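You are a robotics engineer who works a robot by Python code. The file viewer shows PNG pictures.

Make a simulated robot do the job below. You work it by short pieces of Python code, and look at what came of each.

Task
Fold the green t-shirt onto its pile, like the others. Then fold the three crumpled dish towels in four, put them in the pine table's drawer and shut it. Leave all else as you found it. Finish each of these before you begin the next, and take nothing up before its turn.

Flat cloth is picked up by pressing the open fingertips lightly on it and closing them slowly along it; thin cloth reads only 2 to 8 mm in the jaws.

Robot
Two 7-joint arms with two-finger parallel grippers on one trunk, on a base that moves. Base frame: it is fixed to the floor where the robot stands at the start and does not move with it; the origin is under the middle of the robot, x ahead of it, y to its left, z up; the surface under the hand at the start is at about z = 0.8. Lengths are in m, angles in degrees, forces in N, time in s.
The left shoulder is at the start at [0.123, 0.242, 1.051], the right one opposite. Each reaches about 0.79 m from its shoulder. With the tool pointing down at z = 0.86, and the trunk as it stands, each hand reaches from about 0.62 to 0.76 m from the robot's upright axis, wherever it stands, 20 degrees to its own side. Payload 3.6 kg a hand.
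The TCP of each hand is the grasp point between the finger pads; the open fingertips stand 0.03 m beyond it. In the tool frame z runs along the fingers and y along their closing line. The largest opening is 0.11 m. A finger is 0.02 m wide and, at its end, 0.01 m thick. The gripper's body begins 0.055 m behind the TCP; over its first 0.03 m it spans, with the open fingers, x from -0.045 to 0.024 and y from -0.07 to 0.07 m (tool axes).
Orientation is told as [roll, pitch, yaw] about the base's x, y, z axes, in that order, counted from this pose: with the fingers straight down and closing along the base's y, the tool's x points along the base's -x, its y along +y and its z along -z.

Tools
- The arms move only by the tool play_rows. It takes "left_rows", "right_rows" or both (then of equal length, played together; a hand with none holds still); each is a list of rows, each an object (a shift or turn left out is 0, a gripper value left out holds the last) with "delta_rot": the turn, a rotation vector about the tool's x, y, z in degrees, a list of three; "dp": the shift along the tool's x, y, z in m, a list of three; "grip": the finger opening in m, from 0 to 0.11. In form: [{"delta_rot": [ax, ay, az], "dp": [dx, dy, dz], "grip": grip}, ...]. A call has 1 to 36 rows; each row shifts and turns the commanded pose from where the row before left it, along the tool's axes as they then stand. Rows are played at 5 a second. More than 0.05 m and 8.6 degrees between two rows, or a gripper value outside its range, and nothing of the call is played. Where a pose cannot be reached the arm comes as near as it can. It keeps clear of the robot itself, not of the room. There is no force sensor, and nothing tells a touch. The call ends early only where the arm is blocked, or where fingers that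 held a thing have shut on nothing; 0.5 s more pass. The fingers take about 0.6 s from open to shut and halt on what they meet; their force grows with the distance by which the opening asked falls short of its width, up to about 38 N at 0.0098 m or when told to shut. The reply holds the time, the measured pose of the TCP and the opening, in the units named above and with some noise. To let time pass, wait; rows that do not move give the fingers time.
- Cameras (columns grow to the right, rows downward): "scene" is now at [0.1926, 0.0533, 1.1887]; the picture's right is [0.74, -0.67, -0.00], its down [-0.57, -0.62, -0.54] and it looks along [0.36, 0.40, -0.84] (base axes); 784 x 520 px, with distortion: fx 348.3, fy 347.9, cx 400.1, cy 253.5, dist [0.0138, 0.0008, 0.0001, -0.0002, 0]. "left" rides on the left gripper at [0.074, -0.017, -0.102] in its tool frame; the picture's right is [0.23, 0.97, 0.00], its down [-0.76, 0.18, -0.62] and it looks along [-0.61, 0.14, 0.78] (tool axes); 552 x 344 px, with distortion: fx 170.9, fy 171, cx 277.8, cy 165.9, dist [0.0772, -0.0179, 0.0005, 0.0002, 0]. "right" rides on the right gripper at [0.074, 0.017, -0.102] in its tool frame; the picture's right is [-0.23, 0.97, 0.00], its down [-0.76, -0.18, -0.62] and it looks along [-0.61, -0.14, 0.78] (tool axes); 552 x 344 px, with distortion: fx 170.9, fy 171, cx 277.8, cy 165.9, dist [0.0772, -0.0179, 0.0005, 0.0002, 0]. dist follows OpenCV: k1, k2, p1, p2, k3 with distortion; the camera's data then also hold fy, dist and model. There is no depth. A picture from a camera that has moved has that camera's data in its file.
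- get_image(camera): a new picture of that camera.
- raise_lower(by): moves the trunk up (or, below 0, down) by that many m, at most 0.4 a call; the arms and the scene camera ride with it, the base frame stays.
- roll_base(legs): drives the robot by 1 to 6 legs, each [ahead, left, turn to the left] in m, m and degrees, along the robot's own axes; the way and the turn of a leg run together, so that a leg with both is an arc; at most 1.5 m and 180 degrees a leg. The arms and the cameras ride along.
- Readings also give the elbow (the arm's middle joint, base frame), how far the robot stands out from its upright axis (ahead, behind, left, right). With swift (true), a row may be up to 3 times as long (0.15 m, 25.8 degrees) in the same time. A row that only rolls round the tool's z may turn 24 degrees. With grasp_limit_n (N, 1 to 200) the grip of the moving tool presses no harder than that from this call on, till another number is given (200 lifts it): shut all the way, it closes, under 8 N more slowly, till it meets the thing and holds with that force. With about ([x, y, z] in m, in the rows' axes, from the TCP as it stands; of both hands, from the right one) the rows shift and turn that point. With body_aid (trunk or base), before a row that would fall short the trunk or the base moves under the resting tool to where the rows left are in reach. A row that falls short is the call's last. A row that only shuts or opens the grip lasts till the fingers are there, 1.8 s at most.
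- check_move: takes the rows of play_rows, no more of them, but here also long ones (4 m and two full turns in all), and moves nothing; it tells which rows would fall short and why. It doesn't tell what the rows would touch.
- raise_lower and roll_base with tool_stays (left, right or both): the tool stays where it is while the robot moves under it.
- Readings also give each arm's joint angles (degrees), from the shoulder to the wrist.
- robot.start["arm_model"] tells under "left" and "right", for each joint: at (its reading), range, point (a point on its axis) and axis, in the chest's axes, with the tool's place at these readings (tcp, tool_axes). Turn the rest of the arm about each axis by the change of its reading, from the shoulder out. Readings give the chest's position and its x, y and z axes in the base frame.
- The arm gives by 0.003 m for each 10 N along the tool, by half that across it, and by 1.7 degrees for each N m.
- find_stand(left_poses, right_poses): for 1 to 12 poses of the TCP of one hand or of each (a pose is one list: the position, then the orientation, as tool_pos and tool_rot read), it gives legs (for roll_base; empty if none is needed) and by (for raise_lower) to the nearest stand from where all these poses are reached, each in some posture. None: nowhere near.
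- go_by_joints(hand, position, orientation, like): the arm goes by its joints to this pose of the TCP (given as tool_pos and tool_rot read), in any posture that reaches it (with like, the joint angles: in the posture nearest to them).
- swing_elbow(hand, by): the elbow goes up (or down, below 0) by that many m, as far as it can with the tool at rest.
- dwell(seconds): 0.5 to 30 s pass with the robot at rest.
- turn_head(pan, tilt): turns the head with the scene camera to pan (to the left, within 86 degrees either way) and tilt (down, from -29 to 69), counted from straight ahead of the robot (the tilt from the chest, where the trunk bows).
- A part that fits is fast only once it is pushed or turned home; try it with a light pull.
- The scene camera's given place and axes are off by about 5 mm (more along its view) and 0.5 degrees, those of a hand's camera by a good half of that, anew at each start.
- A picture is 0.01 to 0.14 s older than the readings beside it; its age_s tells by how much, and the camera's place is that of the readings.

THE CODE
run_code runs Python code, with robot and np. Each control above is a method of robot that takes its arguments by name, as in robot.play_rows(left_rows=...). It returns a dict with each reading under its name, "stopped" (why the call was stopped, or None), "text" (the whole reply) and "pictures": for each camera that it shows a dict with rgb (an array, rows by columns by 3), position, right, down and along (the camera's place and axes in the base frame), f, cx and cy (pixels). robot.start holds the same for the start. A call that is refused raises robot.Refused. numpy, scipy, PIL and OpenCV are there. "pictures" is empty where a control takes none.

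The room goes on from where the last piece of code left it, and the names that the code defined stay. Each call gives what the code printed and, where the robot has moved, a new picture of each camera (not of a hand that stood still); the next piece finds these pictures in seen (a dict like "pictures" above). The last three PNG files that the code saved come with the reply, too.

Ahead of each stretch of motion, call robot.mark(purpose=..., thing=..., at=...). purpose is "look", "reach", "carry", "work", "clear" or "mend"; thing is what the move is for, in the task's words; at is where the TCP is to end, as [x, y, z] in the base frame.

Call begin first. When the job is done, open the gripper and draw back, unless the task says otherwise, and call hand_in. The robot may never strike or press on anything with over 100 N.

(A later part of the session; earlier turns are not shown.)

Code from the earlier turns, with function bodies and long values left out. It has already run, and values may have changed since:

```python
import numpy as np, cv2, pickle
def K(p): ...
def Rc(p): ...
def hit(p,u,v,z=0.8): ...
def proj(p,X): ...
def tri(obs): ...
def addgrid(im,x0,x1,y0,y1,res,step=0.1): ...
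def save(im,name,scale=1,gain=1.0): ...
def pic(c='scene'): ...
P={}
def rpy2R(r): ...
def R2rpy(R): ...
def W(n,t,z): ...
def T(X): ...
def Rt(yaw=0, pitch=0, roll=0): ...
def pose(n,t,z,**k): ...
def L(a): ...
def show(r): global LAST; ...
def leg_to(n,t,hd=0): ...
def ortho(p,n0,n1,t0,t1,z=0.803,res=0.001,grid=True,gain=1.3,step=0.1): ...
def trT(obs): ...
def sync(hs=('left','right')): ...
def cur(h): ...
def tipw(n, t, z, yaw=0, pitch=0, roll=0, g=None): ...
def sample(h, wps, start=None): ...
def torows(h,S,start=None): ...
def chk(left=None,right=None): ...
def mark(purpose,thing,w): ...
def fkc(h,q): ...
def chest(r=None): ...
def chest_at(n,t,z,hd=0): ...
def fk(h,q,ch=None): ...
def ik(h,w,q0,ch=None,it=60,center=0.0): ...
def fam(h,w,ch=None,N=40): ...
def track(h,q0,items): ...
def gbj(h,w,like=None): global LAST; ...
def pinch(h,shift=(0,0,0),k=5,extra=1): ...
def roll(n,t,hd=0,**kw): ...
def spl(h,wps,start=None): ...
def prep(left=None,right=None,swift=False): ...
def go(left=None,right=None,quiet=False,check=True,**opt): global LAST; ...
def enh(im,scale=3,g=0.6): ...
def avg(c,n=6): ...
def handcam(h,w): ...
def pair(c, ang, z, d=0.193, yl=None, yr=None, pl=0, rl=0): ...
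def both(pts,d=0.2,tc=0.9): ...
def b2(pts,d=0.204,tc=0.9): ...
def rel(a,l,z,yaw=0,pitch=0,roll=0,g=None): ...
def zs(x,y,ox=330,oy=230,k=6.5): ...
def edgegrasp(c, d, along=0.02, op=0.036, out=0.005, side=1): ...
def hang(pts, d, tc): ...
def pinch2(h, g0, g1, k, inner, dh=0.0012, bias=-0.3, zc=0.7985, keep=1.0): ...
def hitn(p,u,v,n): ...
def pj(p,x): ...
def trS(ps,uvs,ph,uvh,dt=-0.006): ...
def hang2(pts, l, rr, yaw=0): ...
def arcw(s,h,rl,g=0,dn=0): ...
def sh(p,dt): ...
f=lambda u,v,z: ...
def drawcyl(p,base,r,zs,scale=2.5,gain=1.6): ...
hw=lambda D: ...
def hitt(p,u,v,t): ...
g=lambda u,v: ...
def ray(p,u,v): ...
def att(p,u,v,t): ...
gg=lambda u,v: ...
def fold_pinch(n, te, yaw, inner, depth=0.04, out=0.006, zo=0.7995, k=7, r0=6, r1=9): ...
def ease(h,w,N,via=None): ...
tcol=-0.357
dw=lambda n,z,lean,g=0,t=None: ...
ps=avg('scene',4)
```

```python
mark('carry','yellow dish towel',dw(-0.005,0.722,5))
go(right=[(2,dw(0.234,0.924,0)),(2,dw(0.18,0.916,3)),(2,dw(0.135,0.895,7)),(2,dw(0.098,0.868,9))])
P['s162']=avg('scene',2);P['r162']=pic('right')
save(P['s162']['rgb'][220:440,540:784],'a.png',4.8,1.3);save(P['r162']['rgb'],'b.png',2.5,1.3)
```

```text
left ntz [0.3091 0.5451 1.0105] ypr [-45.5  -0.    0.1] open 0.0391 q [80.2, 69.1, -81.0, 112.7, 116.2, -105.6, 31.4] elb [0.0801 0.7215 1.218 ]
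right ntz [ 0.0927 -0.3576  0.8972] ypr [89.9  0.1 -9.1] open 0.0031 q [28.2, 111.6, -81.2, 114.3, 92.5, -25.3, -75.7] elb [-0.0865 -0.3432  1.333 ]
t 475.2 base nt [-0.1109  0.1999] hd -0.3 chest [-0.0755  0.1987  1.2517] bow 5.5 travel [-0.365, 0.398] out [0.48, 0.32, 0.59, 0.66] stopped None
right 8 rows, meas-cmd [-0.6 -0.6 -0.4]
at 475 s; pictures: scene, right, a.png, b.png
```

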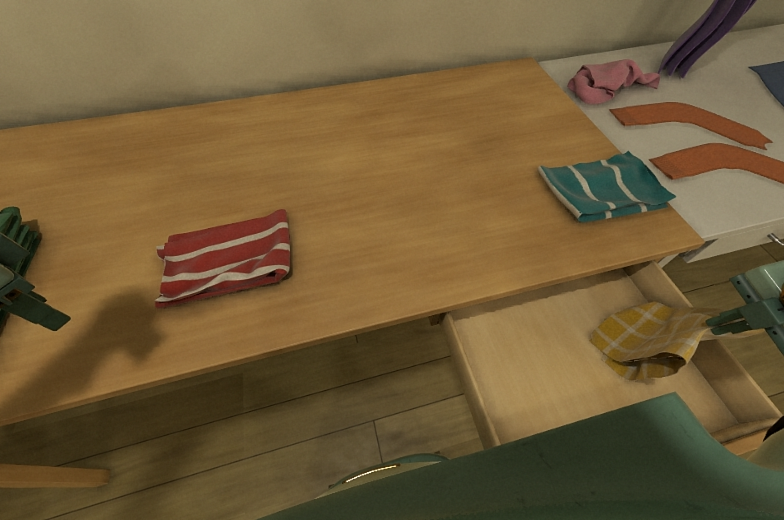

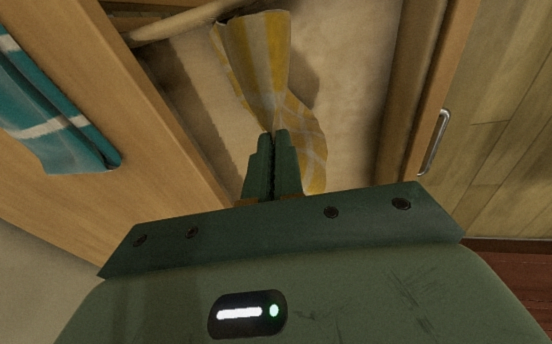

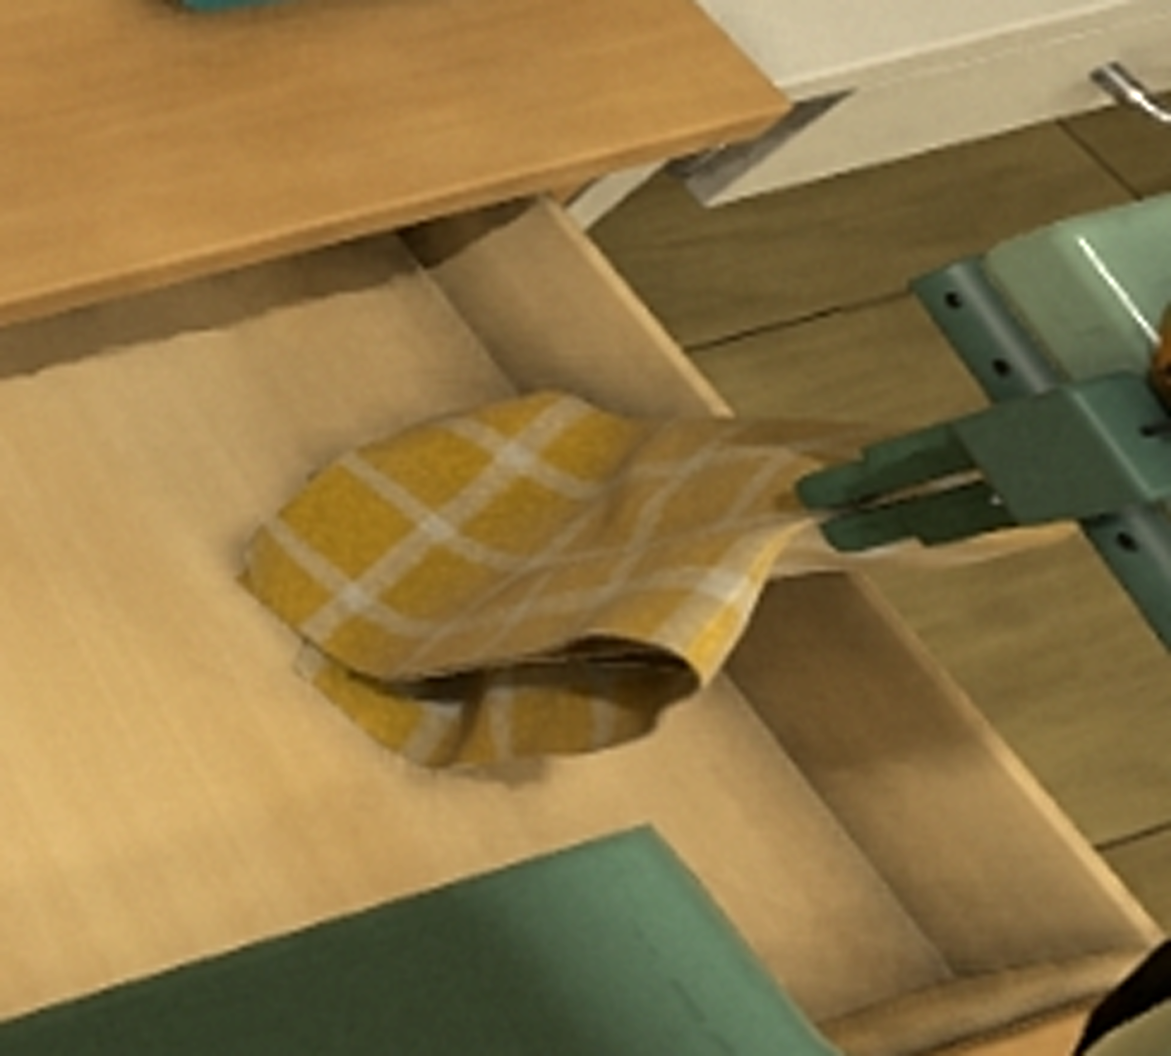

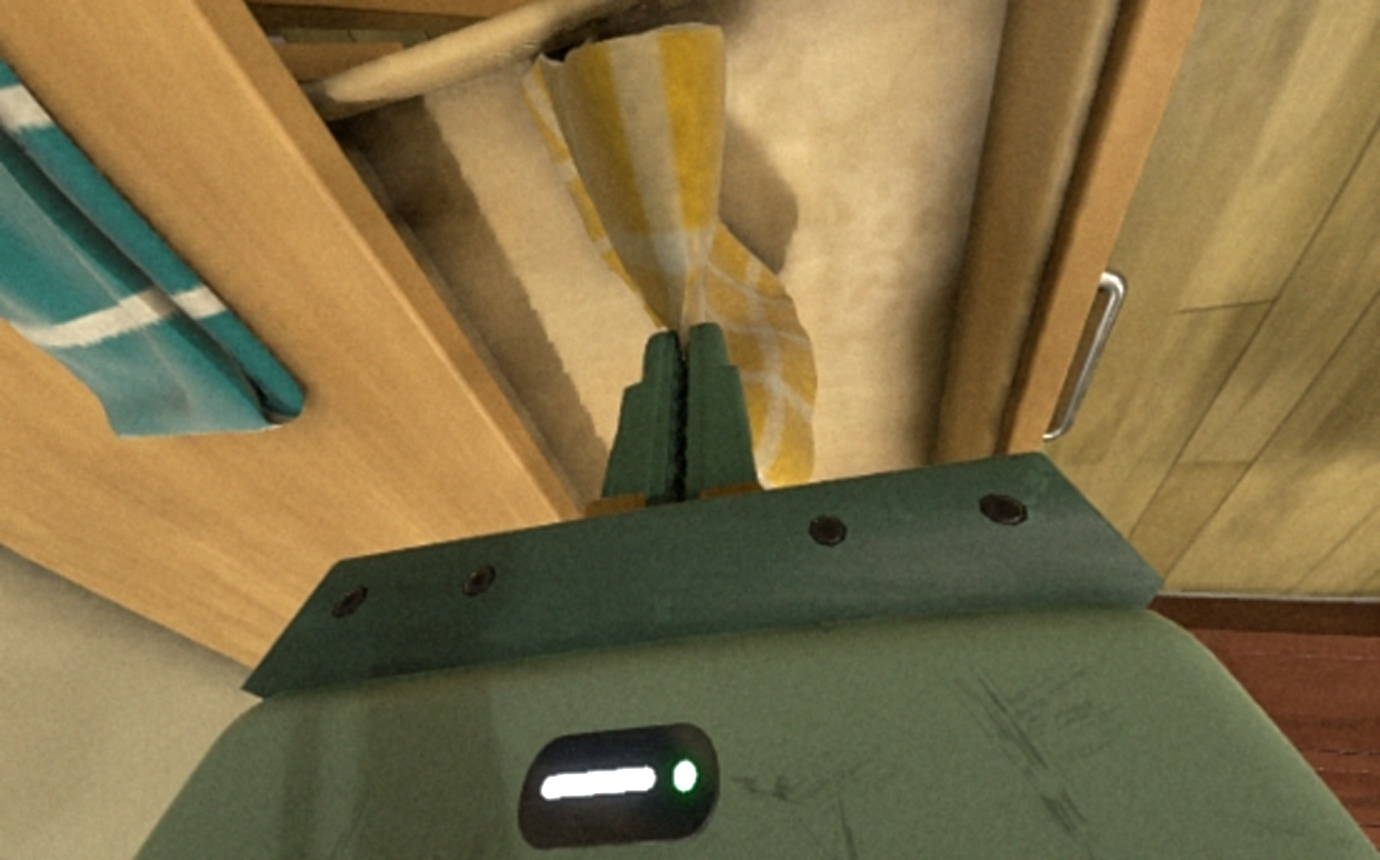

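```python
ps=avg('scene',6); P['s163']=ps
save(ps['rgb'][290:395,575:715],'a.png',9,1.5)
for z in (0.692,0.71):
    print(z,[np.round(T(hit(ps,540+u/4.8,220+v/4.8,z)),3) for u,v in [(240,575),(350,450),(550,392),(295,660),(425,768),(385,680)]])
```

```text
0.692 [array([ 0.16 , -0.266,  0.692]), array([ 0.199, -0.345,  0.692]), array([ 0.201, -0.45 ,  0.692]), array([ 0.122, -0.267,  0.692]), array([ 0.07 , -0.292,  0.692]), array([ 0.105, -0.298,  0.692])]
0.71 [array([ 0.156, -0.254,  0.71 ]), array([ 0.194, -0.332,  0.71 ]), array([ 0.196, -0.434,  0.71 ]), array([ 0.119, -0.256,  0.71 ]), array([ 0.069, -0.28 ,  0.71 ]), array([ 0.103, -0.286,  0.71 ])]
at 476 s; pictures: a.png
```

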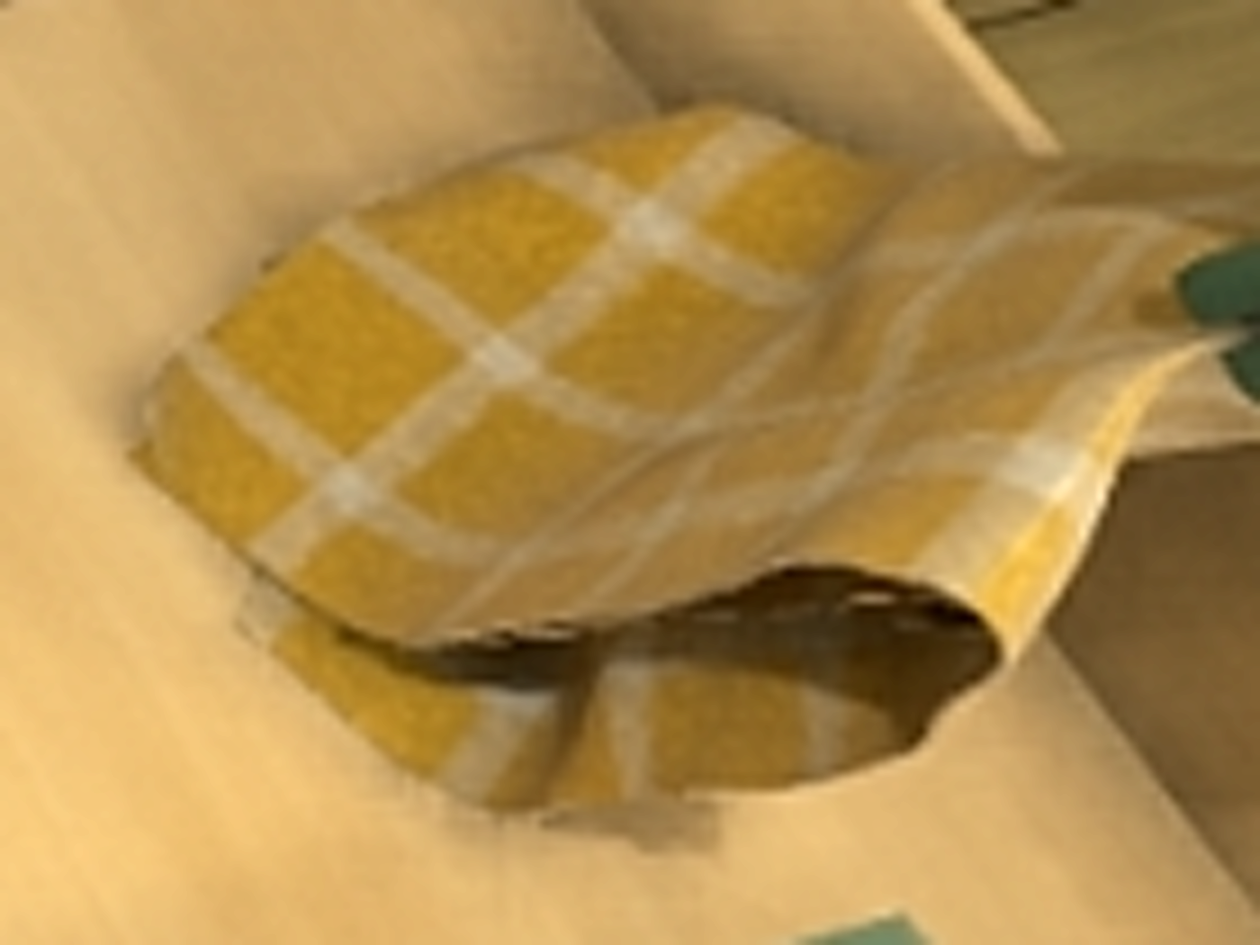

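```python
w=tipw(0.215,-0.13,1.06,0,0,0,0)
mark('mend','yellow dish towel',tipw(0.05,-0.10,0.96,0))
S1=ease('right',w,16,via=tipw(0.10,-0.38,1.10,75,0,0,0))
go(right=S1,quiet=True)
roll(-0.27,0.17)
P['s164']=avg('scene',1);P['r164']=pic('right')
save(P['s164']['rgb'][100:460,380:784],'a.png',3,1.3);save(P['r164']['rgb'],'b.png',2.5,1.3)
```

```text
left ntz [0.149  0.5168 1.0098] ypr [-45.2  -0.    0.1] open 0.0391 q [80.2, 69.1, -81.0, 112.7, 116.2, -105.6, 31.4] elb [-0.082   0.692   1.2181]
right ntz [ 0.0578 -0.159   1.0897] ypr [0.4 0.1 0. ] open 0.0031 q [-9.1, 132.4, 2.9, 134.8, 129.5, -61.0, 59.9] elb [-0.1317 -0.3026  1.4468]
t 481.9 base nt [-0.2692  0.1675] hd 0.4 chest [-0.2335  0.1689  1.2516] bow 5.5 travel [-0.365, 0.398] out [0.48, 0.3, 0.59, 0.55] stopped None
at 482 s; pictures: scene, right, left, a.png, b.png
```

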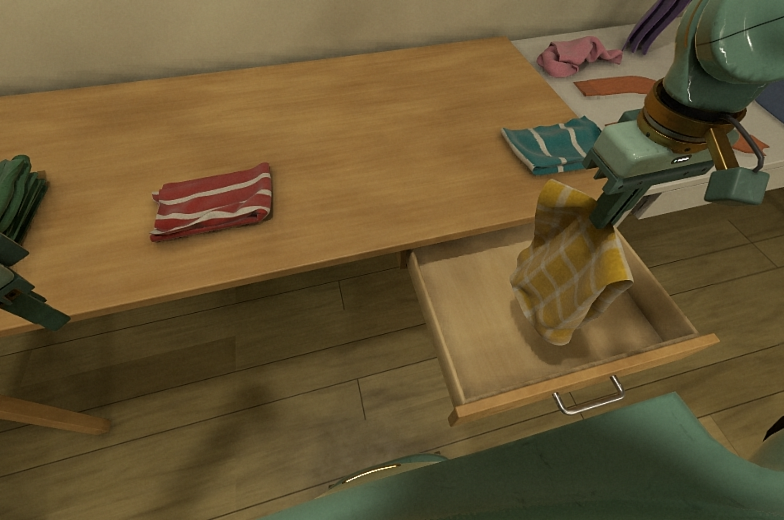

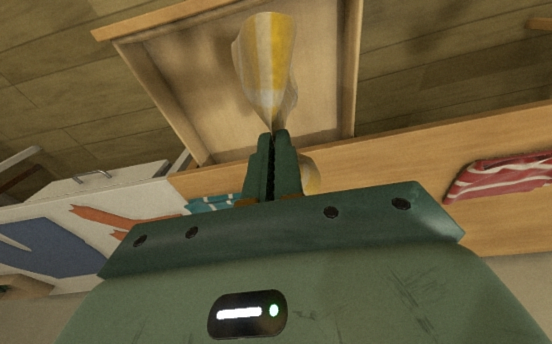

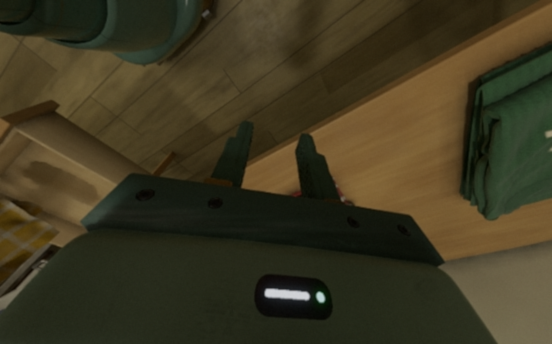

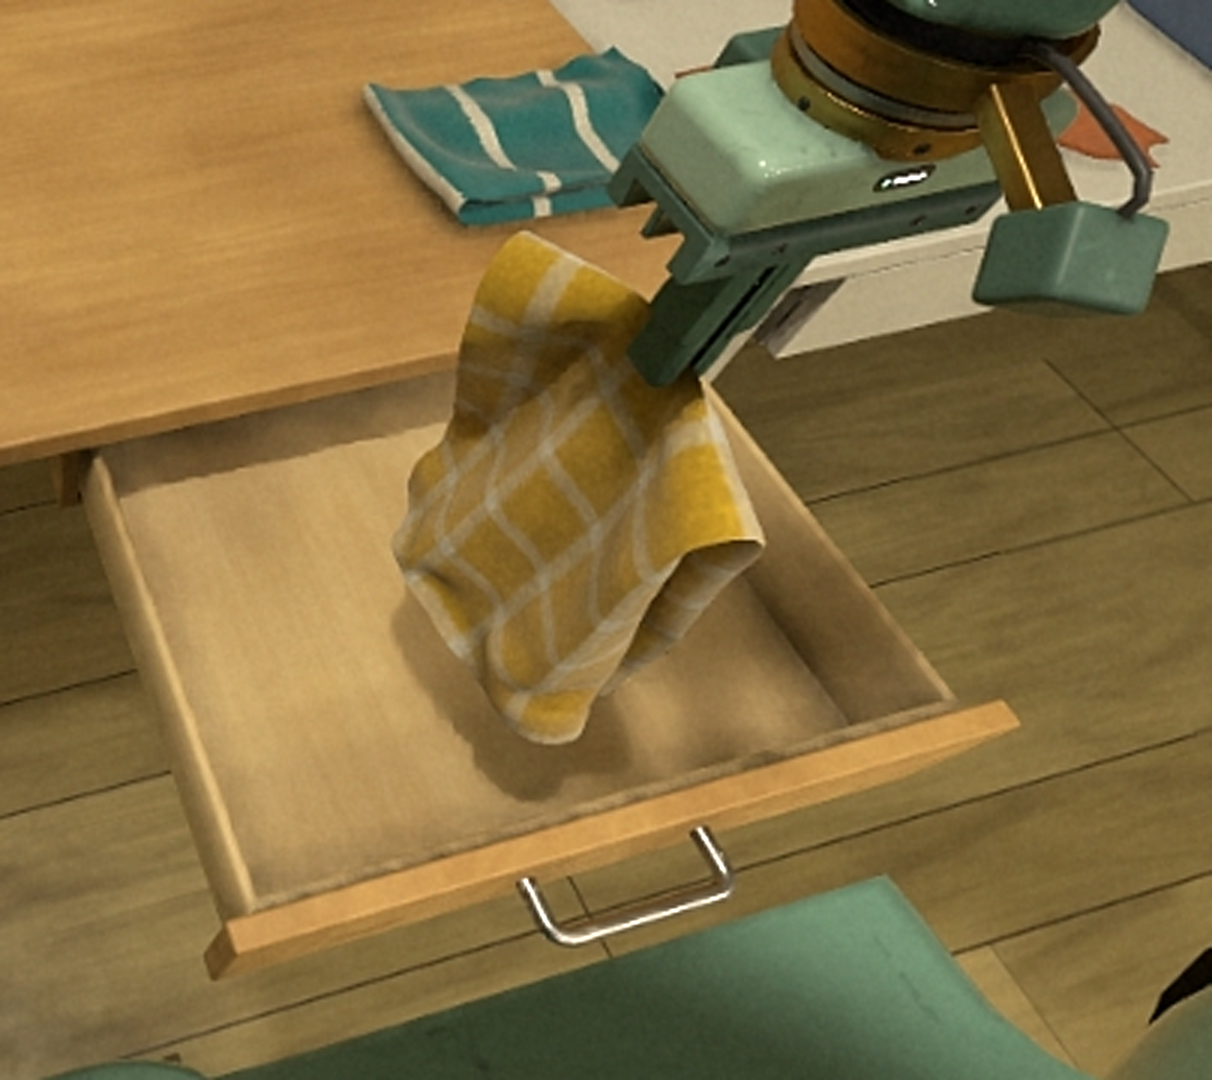

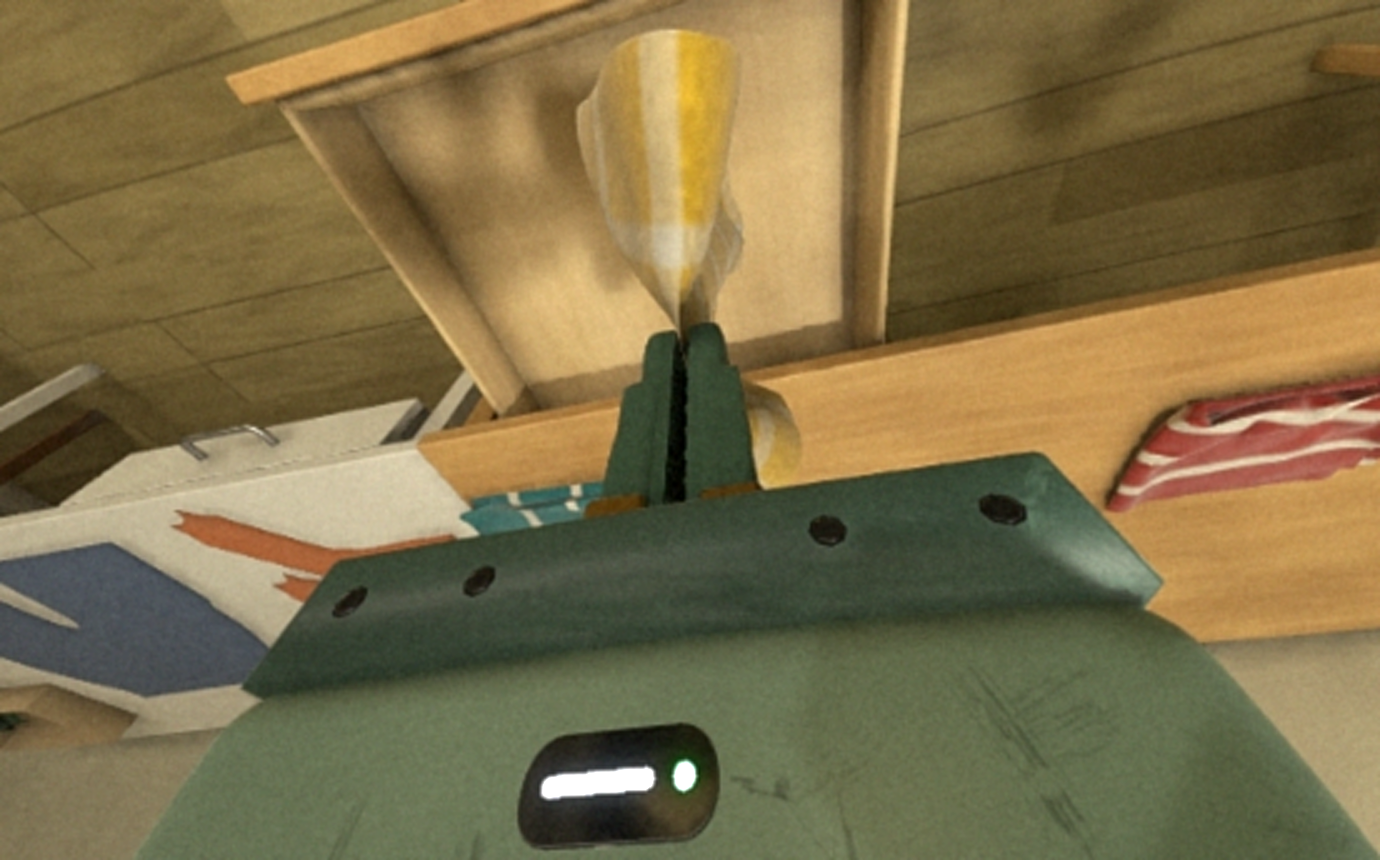

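```python
ps=avg('scene',6); pr=avg('right',4); P['s165']=ps; P['r165']=pr
save(ps['rgb'][165:365,490:660],'a.png',6,1.5)
save(ortho(pr,-0.12,0.33,-0.55,0.08,z=0.688,res=0.0006,step=0.05),'b.png')
```

```text
at 485 s; pictures: a.png, b.png
```

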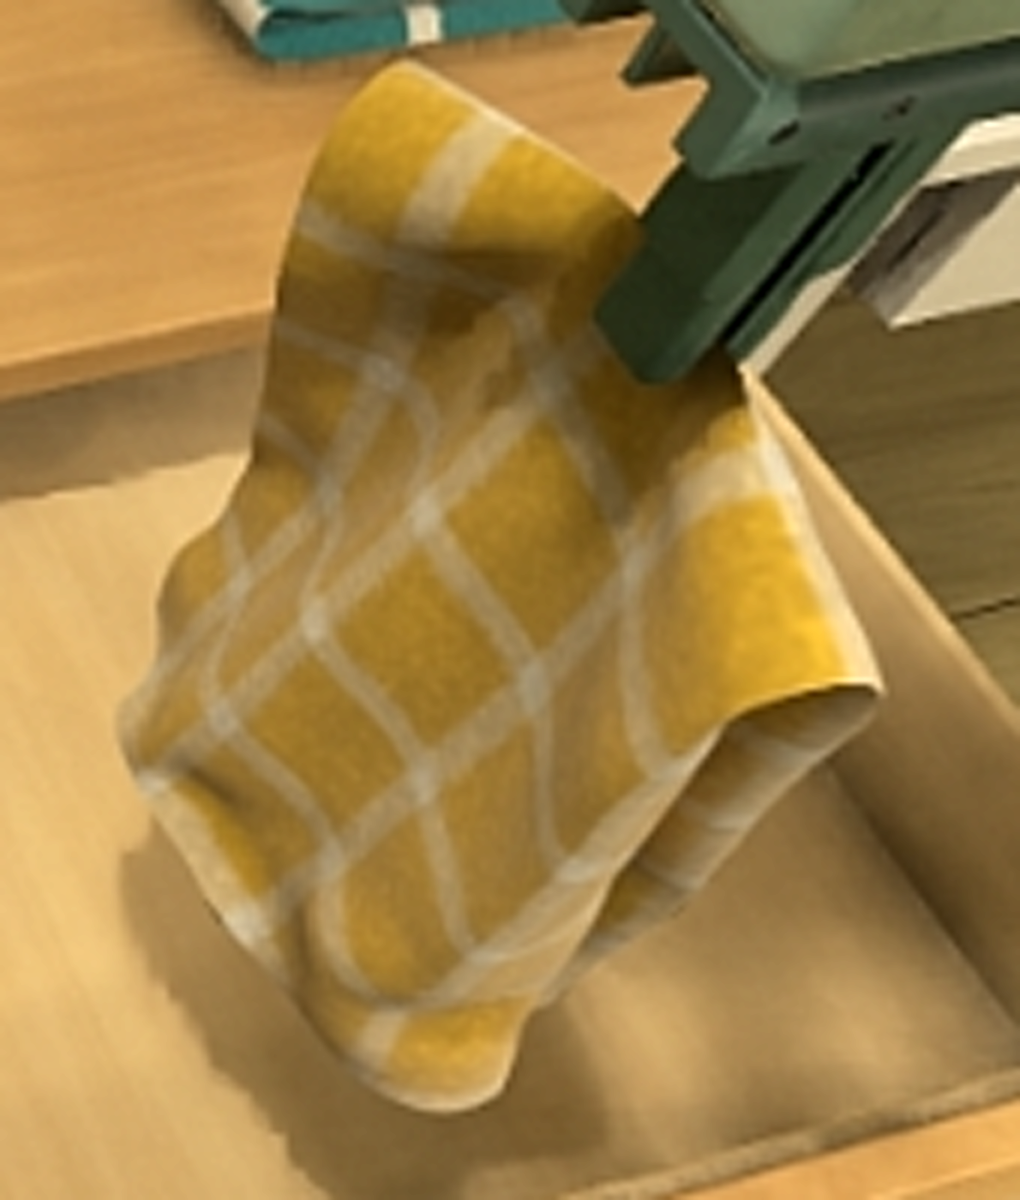

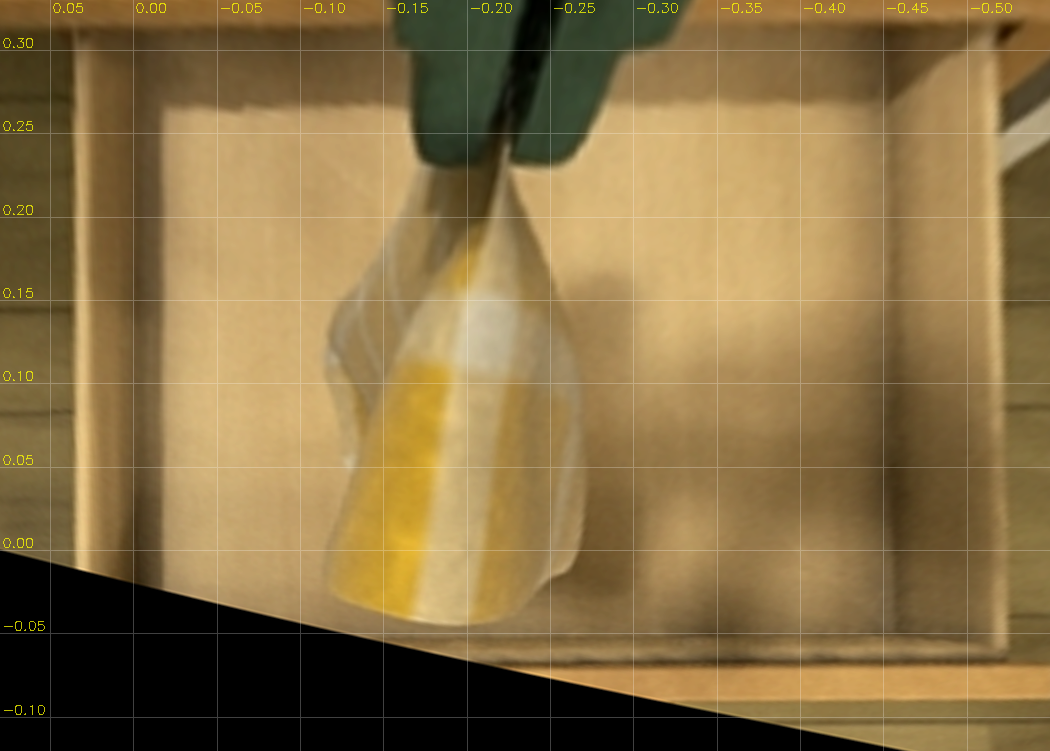

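```python
ZF=0.688
xw=lambda n,t,h,rl,g=0,yaw=0,pitch=0:tipw(n,t,ZF+h,yaw,pitch,rl,g)
n0=0.05
mark('carry','yellow dish towel',xw(n0,-0.055,0.026,-12))
go(right=ease('right',xw(n0+0.003,-0.365,0.268,0),10,via=xw(0.058,-0.33,0.35,0)),quiet=True)
go(right=[(2,xw(n0,-0.345,0.24,-2)),(2,xw(n0,-0.29,0.222,-8)),(2,xw(n0,-0.235,0.18,-14)),(2,xw(n0,-0.185,0.128,-20)),(2,xw(n0,-0.14,0.08,-22))])
P['s166']=avg('scene',2);P['r166']=pic('right')
save(P['s166']['rgb'][200:440,400:740],'a.png',4,1.3);save(P['r166']['rgb'],'b.png',2.5,1.3)
```

```text
left ntz [0.1485 0.5166 1.0103] ypr [-45.2  -0.    0.1] open 0.0391 q [80.2, 69.1, -81.0, 112.7, 116.2, -105.6, 31.4] elb [-0.082   0.692   1.2181]
right ntz [ 0.0494 -0.1285  0.7961] ypr [  0.2   0.2 -21.9] open 0.0022 q [14.9, 41.3, -45.9, 112.7, 67.5, -130.9, 94.8] elb [-0.1532 -0.2626  1.008 ]
t 489.9 base nt [-0.269   0.1675] hd 0.4 chest [-0.2341  0.1686  1.2515] bow 5.5 travel [-0.365, 0.398] out [0.48, 0.3, 0.59, 0.51] stopped None
right 10 rows, meas-cmd [-0.6  0.3  0.3]
at 490 s; pictures: scene, right, a.png, b.png
```

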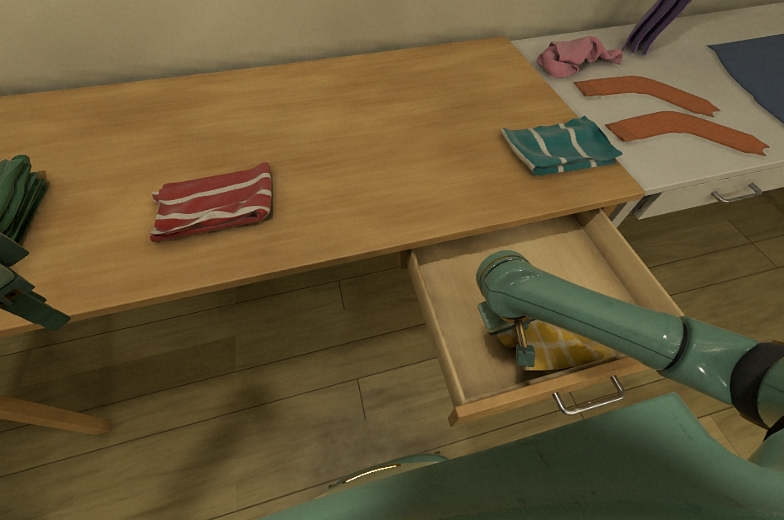

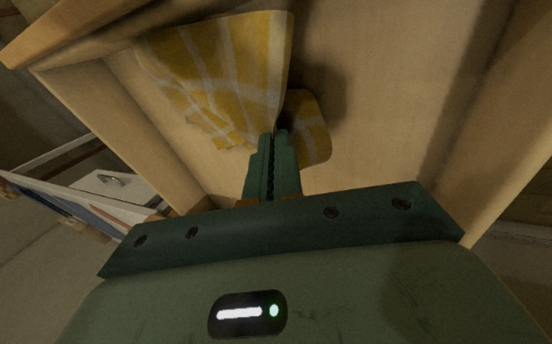

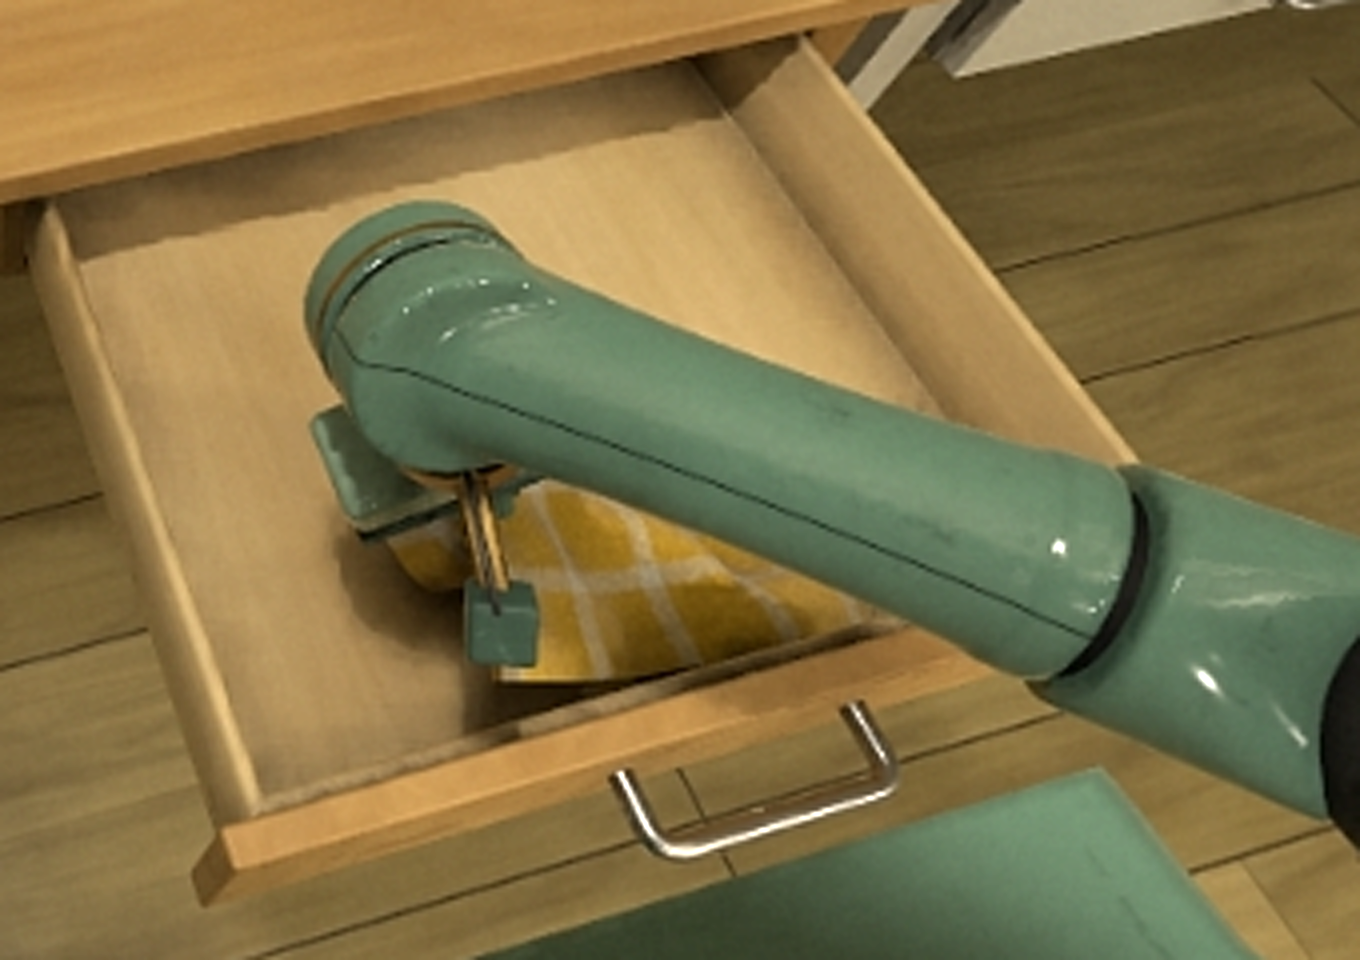

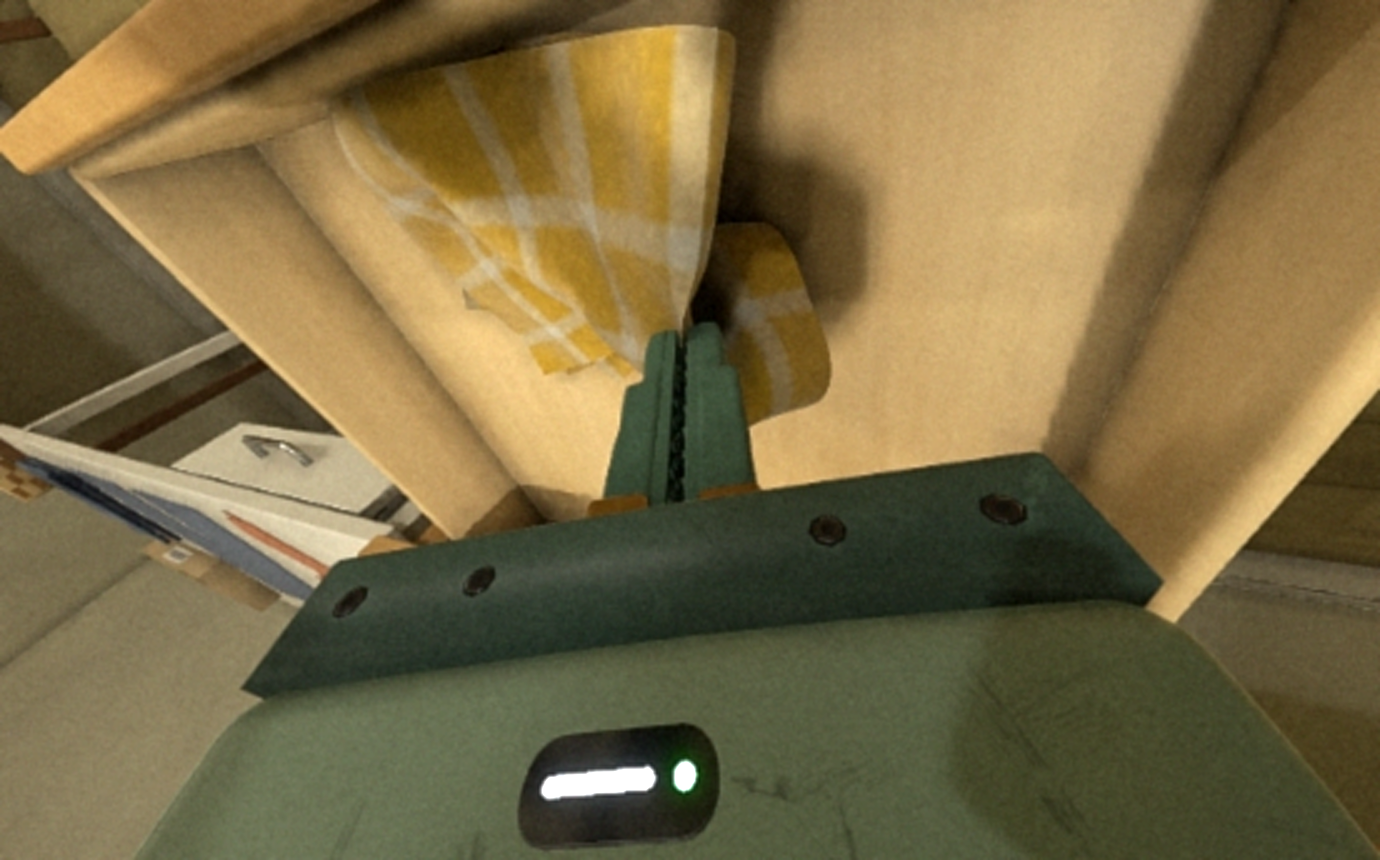

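```python
pr=avg('right',6); ps=avg('scene',6); pl=avg('left',6); P['r167']=pr;P['s167']=ps
save(pr['rgb'][0:200,120:370],'a.png',5.2,1.6)
save(ps['rgb'][290:390,470:630],'b.png',8,1.9)
save(pl['rgb'][90:320,0:130],'c.png',4.5,2.2)
for z in (0.69,0.71,0.73): print(z,[np.round(T(hit(pr,u/2.5,v/2.5,z)),3) for u,v in [(715,222),(770,224),(830,385),(752,425),(467,300),(545,375),(635,375),(333,120)]])
for z in (0.69,0.71,0.73): print('s',z,[np.round(T(hit(ps,400+u/4,200+v/4,z)),3) for u,v in [(390,545),(425,588),(465,590)]])
```

```text
0.69 [array([ 0.032, -0.157,  0.69 ]), array([ 0.036, -0.132,  0.69 ]), array([ 0.123, -0.108,  0.69 ]), array([ 0.158, -0.158,  0.69 ]), array([ 0.063, -0.347,  0.69 ]), array([ 0.124, -0.313,  0.69 ]), array([ 0.121, -0.233,  0.69 ]), array([-0.039, -0.363,  0.69 ])]
0.71 [array([ 0.026, -0.149,  0.71 ]), array([ 0.03 , -0.126,  0.71 ]), array([ 0.108, -0.105,  0.71 ]), array([ 0.139, -0.149,  0.71 ]), array([ 0.054, -0.319,  0.71 ]), array([ 0.109, -0.289,  0.71 ]), array([ 0.106, -0.217,  0.71 ]), array([-0.038, -0.334,  0.71 ])]
0.73 [array([ 0.021, -0.14 ,  0.73 ]), array([ 0.024, -0.12 ,  0.73 ]), array([ 0.093, -0.102,  0.73 ]), array([ 0.12 , -0.141,  0.73 ]), array([ 0.045, -0.291,  0.73 ]), array([ 0.094, -0.264,  0.73 ]), array([ 0.091, -0.201,  0.73 ]), array([-0.036, -0.304,  0.73 ])]
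s 0.69 [array([ 0.059, -0.114,  0.69 ]), array([ 0.033, -0.122,  0.69 ]), array([ 0.027, -0.141,  0.69 ])]
s 0.71 [array([ 0.053, -0.107,  0.71 ]), array([ 0.028, -0.114,  0.71 ]), array([ 0.022, -0.133,  0.71 ])]
s 0.73 [array([ 0.048, -0.099,  0.73 ]), array([ 0.023, -0.107,  0.73 ]), array([ 0.018, -0.125,  0.73 ])]
at 490 s; pictures: a.png, b.png, c.png
```

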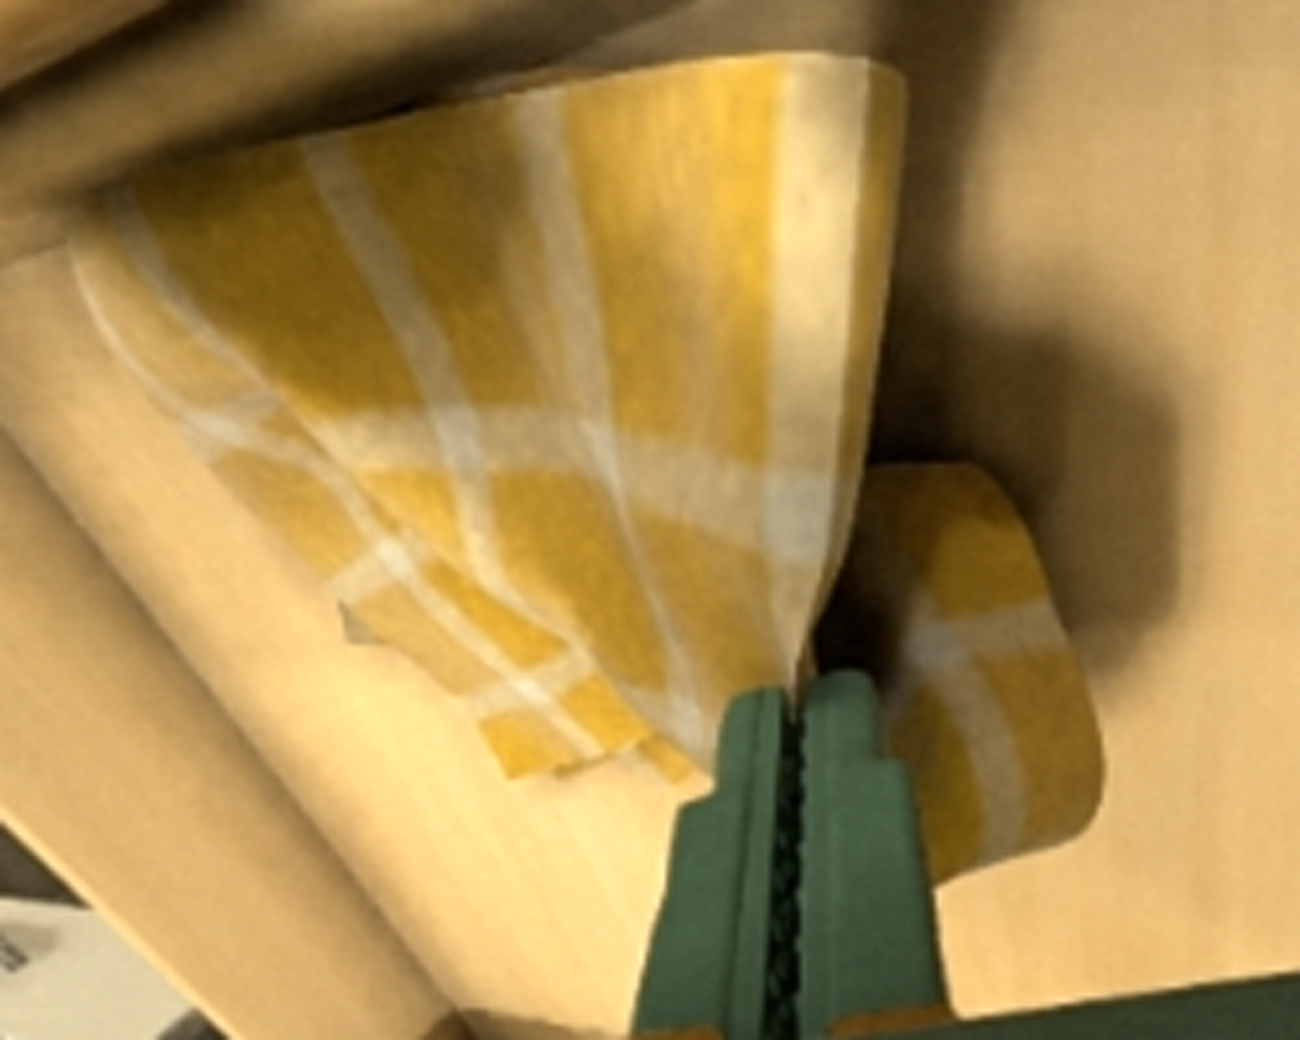

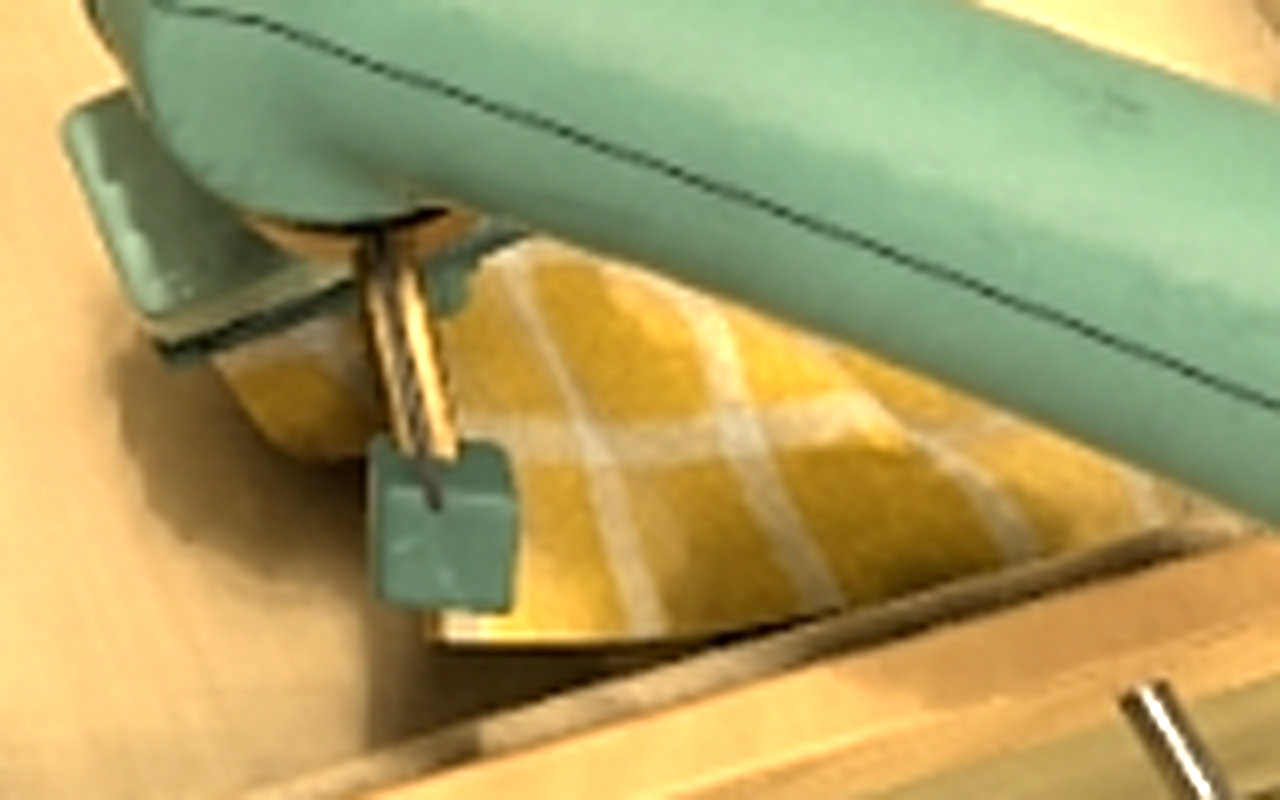

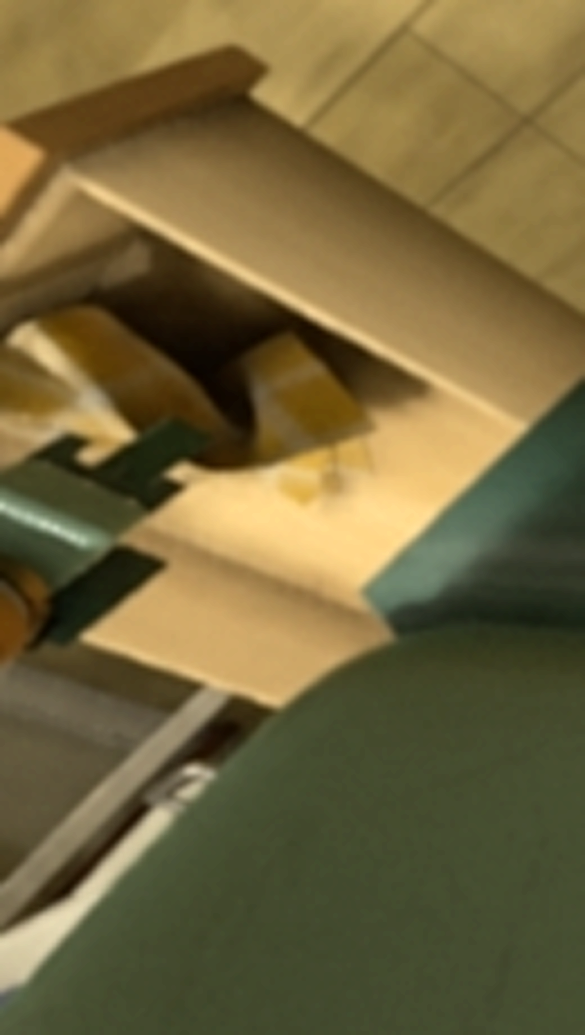

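```python
go(right=[(2,xw(n0,-0.095,0.068,-15)),(2,xw(n0,-0.056,0.052,-7)),(2,xw(n0,-0.034,0.034,-1))])
pr=avg('right',4); ps=avg('scene',4); P['r168']=pr;P['s168']=ps
save(pr['rgb'][0:240,60:400],'a.png',4,1.6)
save(ps['rgb'][260:410,420:660],'b.png',5.5,1.7)
```

```text
left ntz [0.1485 0.5167 1.0102] ypr [-45.2  -0.    0.1] open 0.0391 q [80.2, 69.1, -81.0, 112.7, 116.3, -105.7, 31.4] elb [-0.082   0.692   1.2181]
right ntz [ 0.0499 -0.0334  0.7524] ypr [ 0.1 -0.  -1.2] open 0.0022 q [13.6, 34.0, -46.1, 106.3, 61.8, -106.0, 80.7] elb [-0.1559 -0.2299  0.9849]
t 491.9 base nt [-0.269   0.1675] hd 0.4 chest [-0.234   0.1688  1.2515] bow 5.5 travel [-0.365, 0.398] out [0.48, 0.3, 0.59, 0.48] stopped None
right 6 rows, meas-cmd [-0.1  0.1  0.4]
at 492 s; pictures: scene, right, a.png, b.png
```

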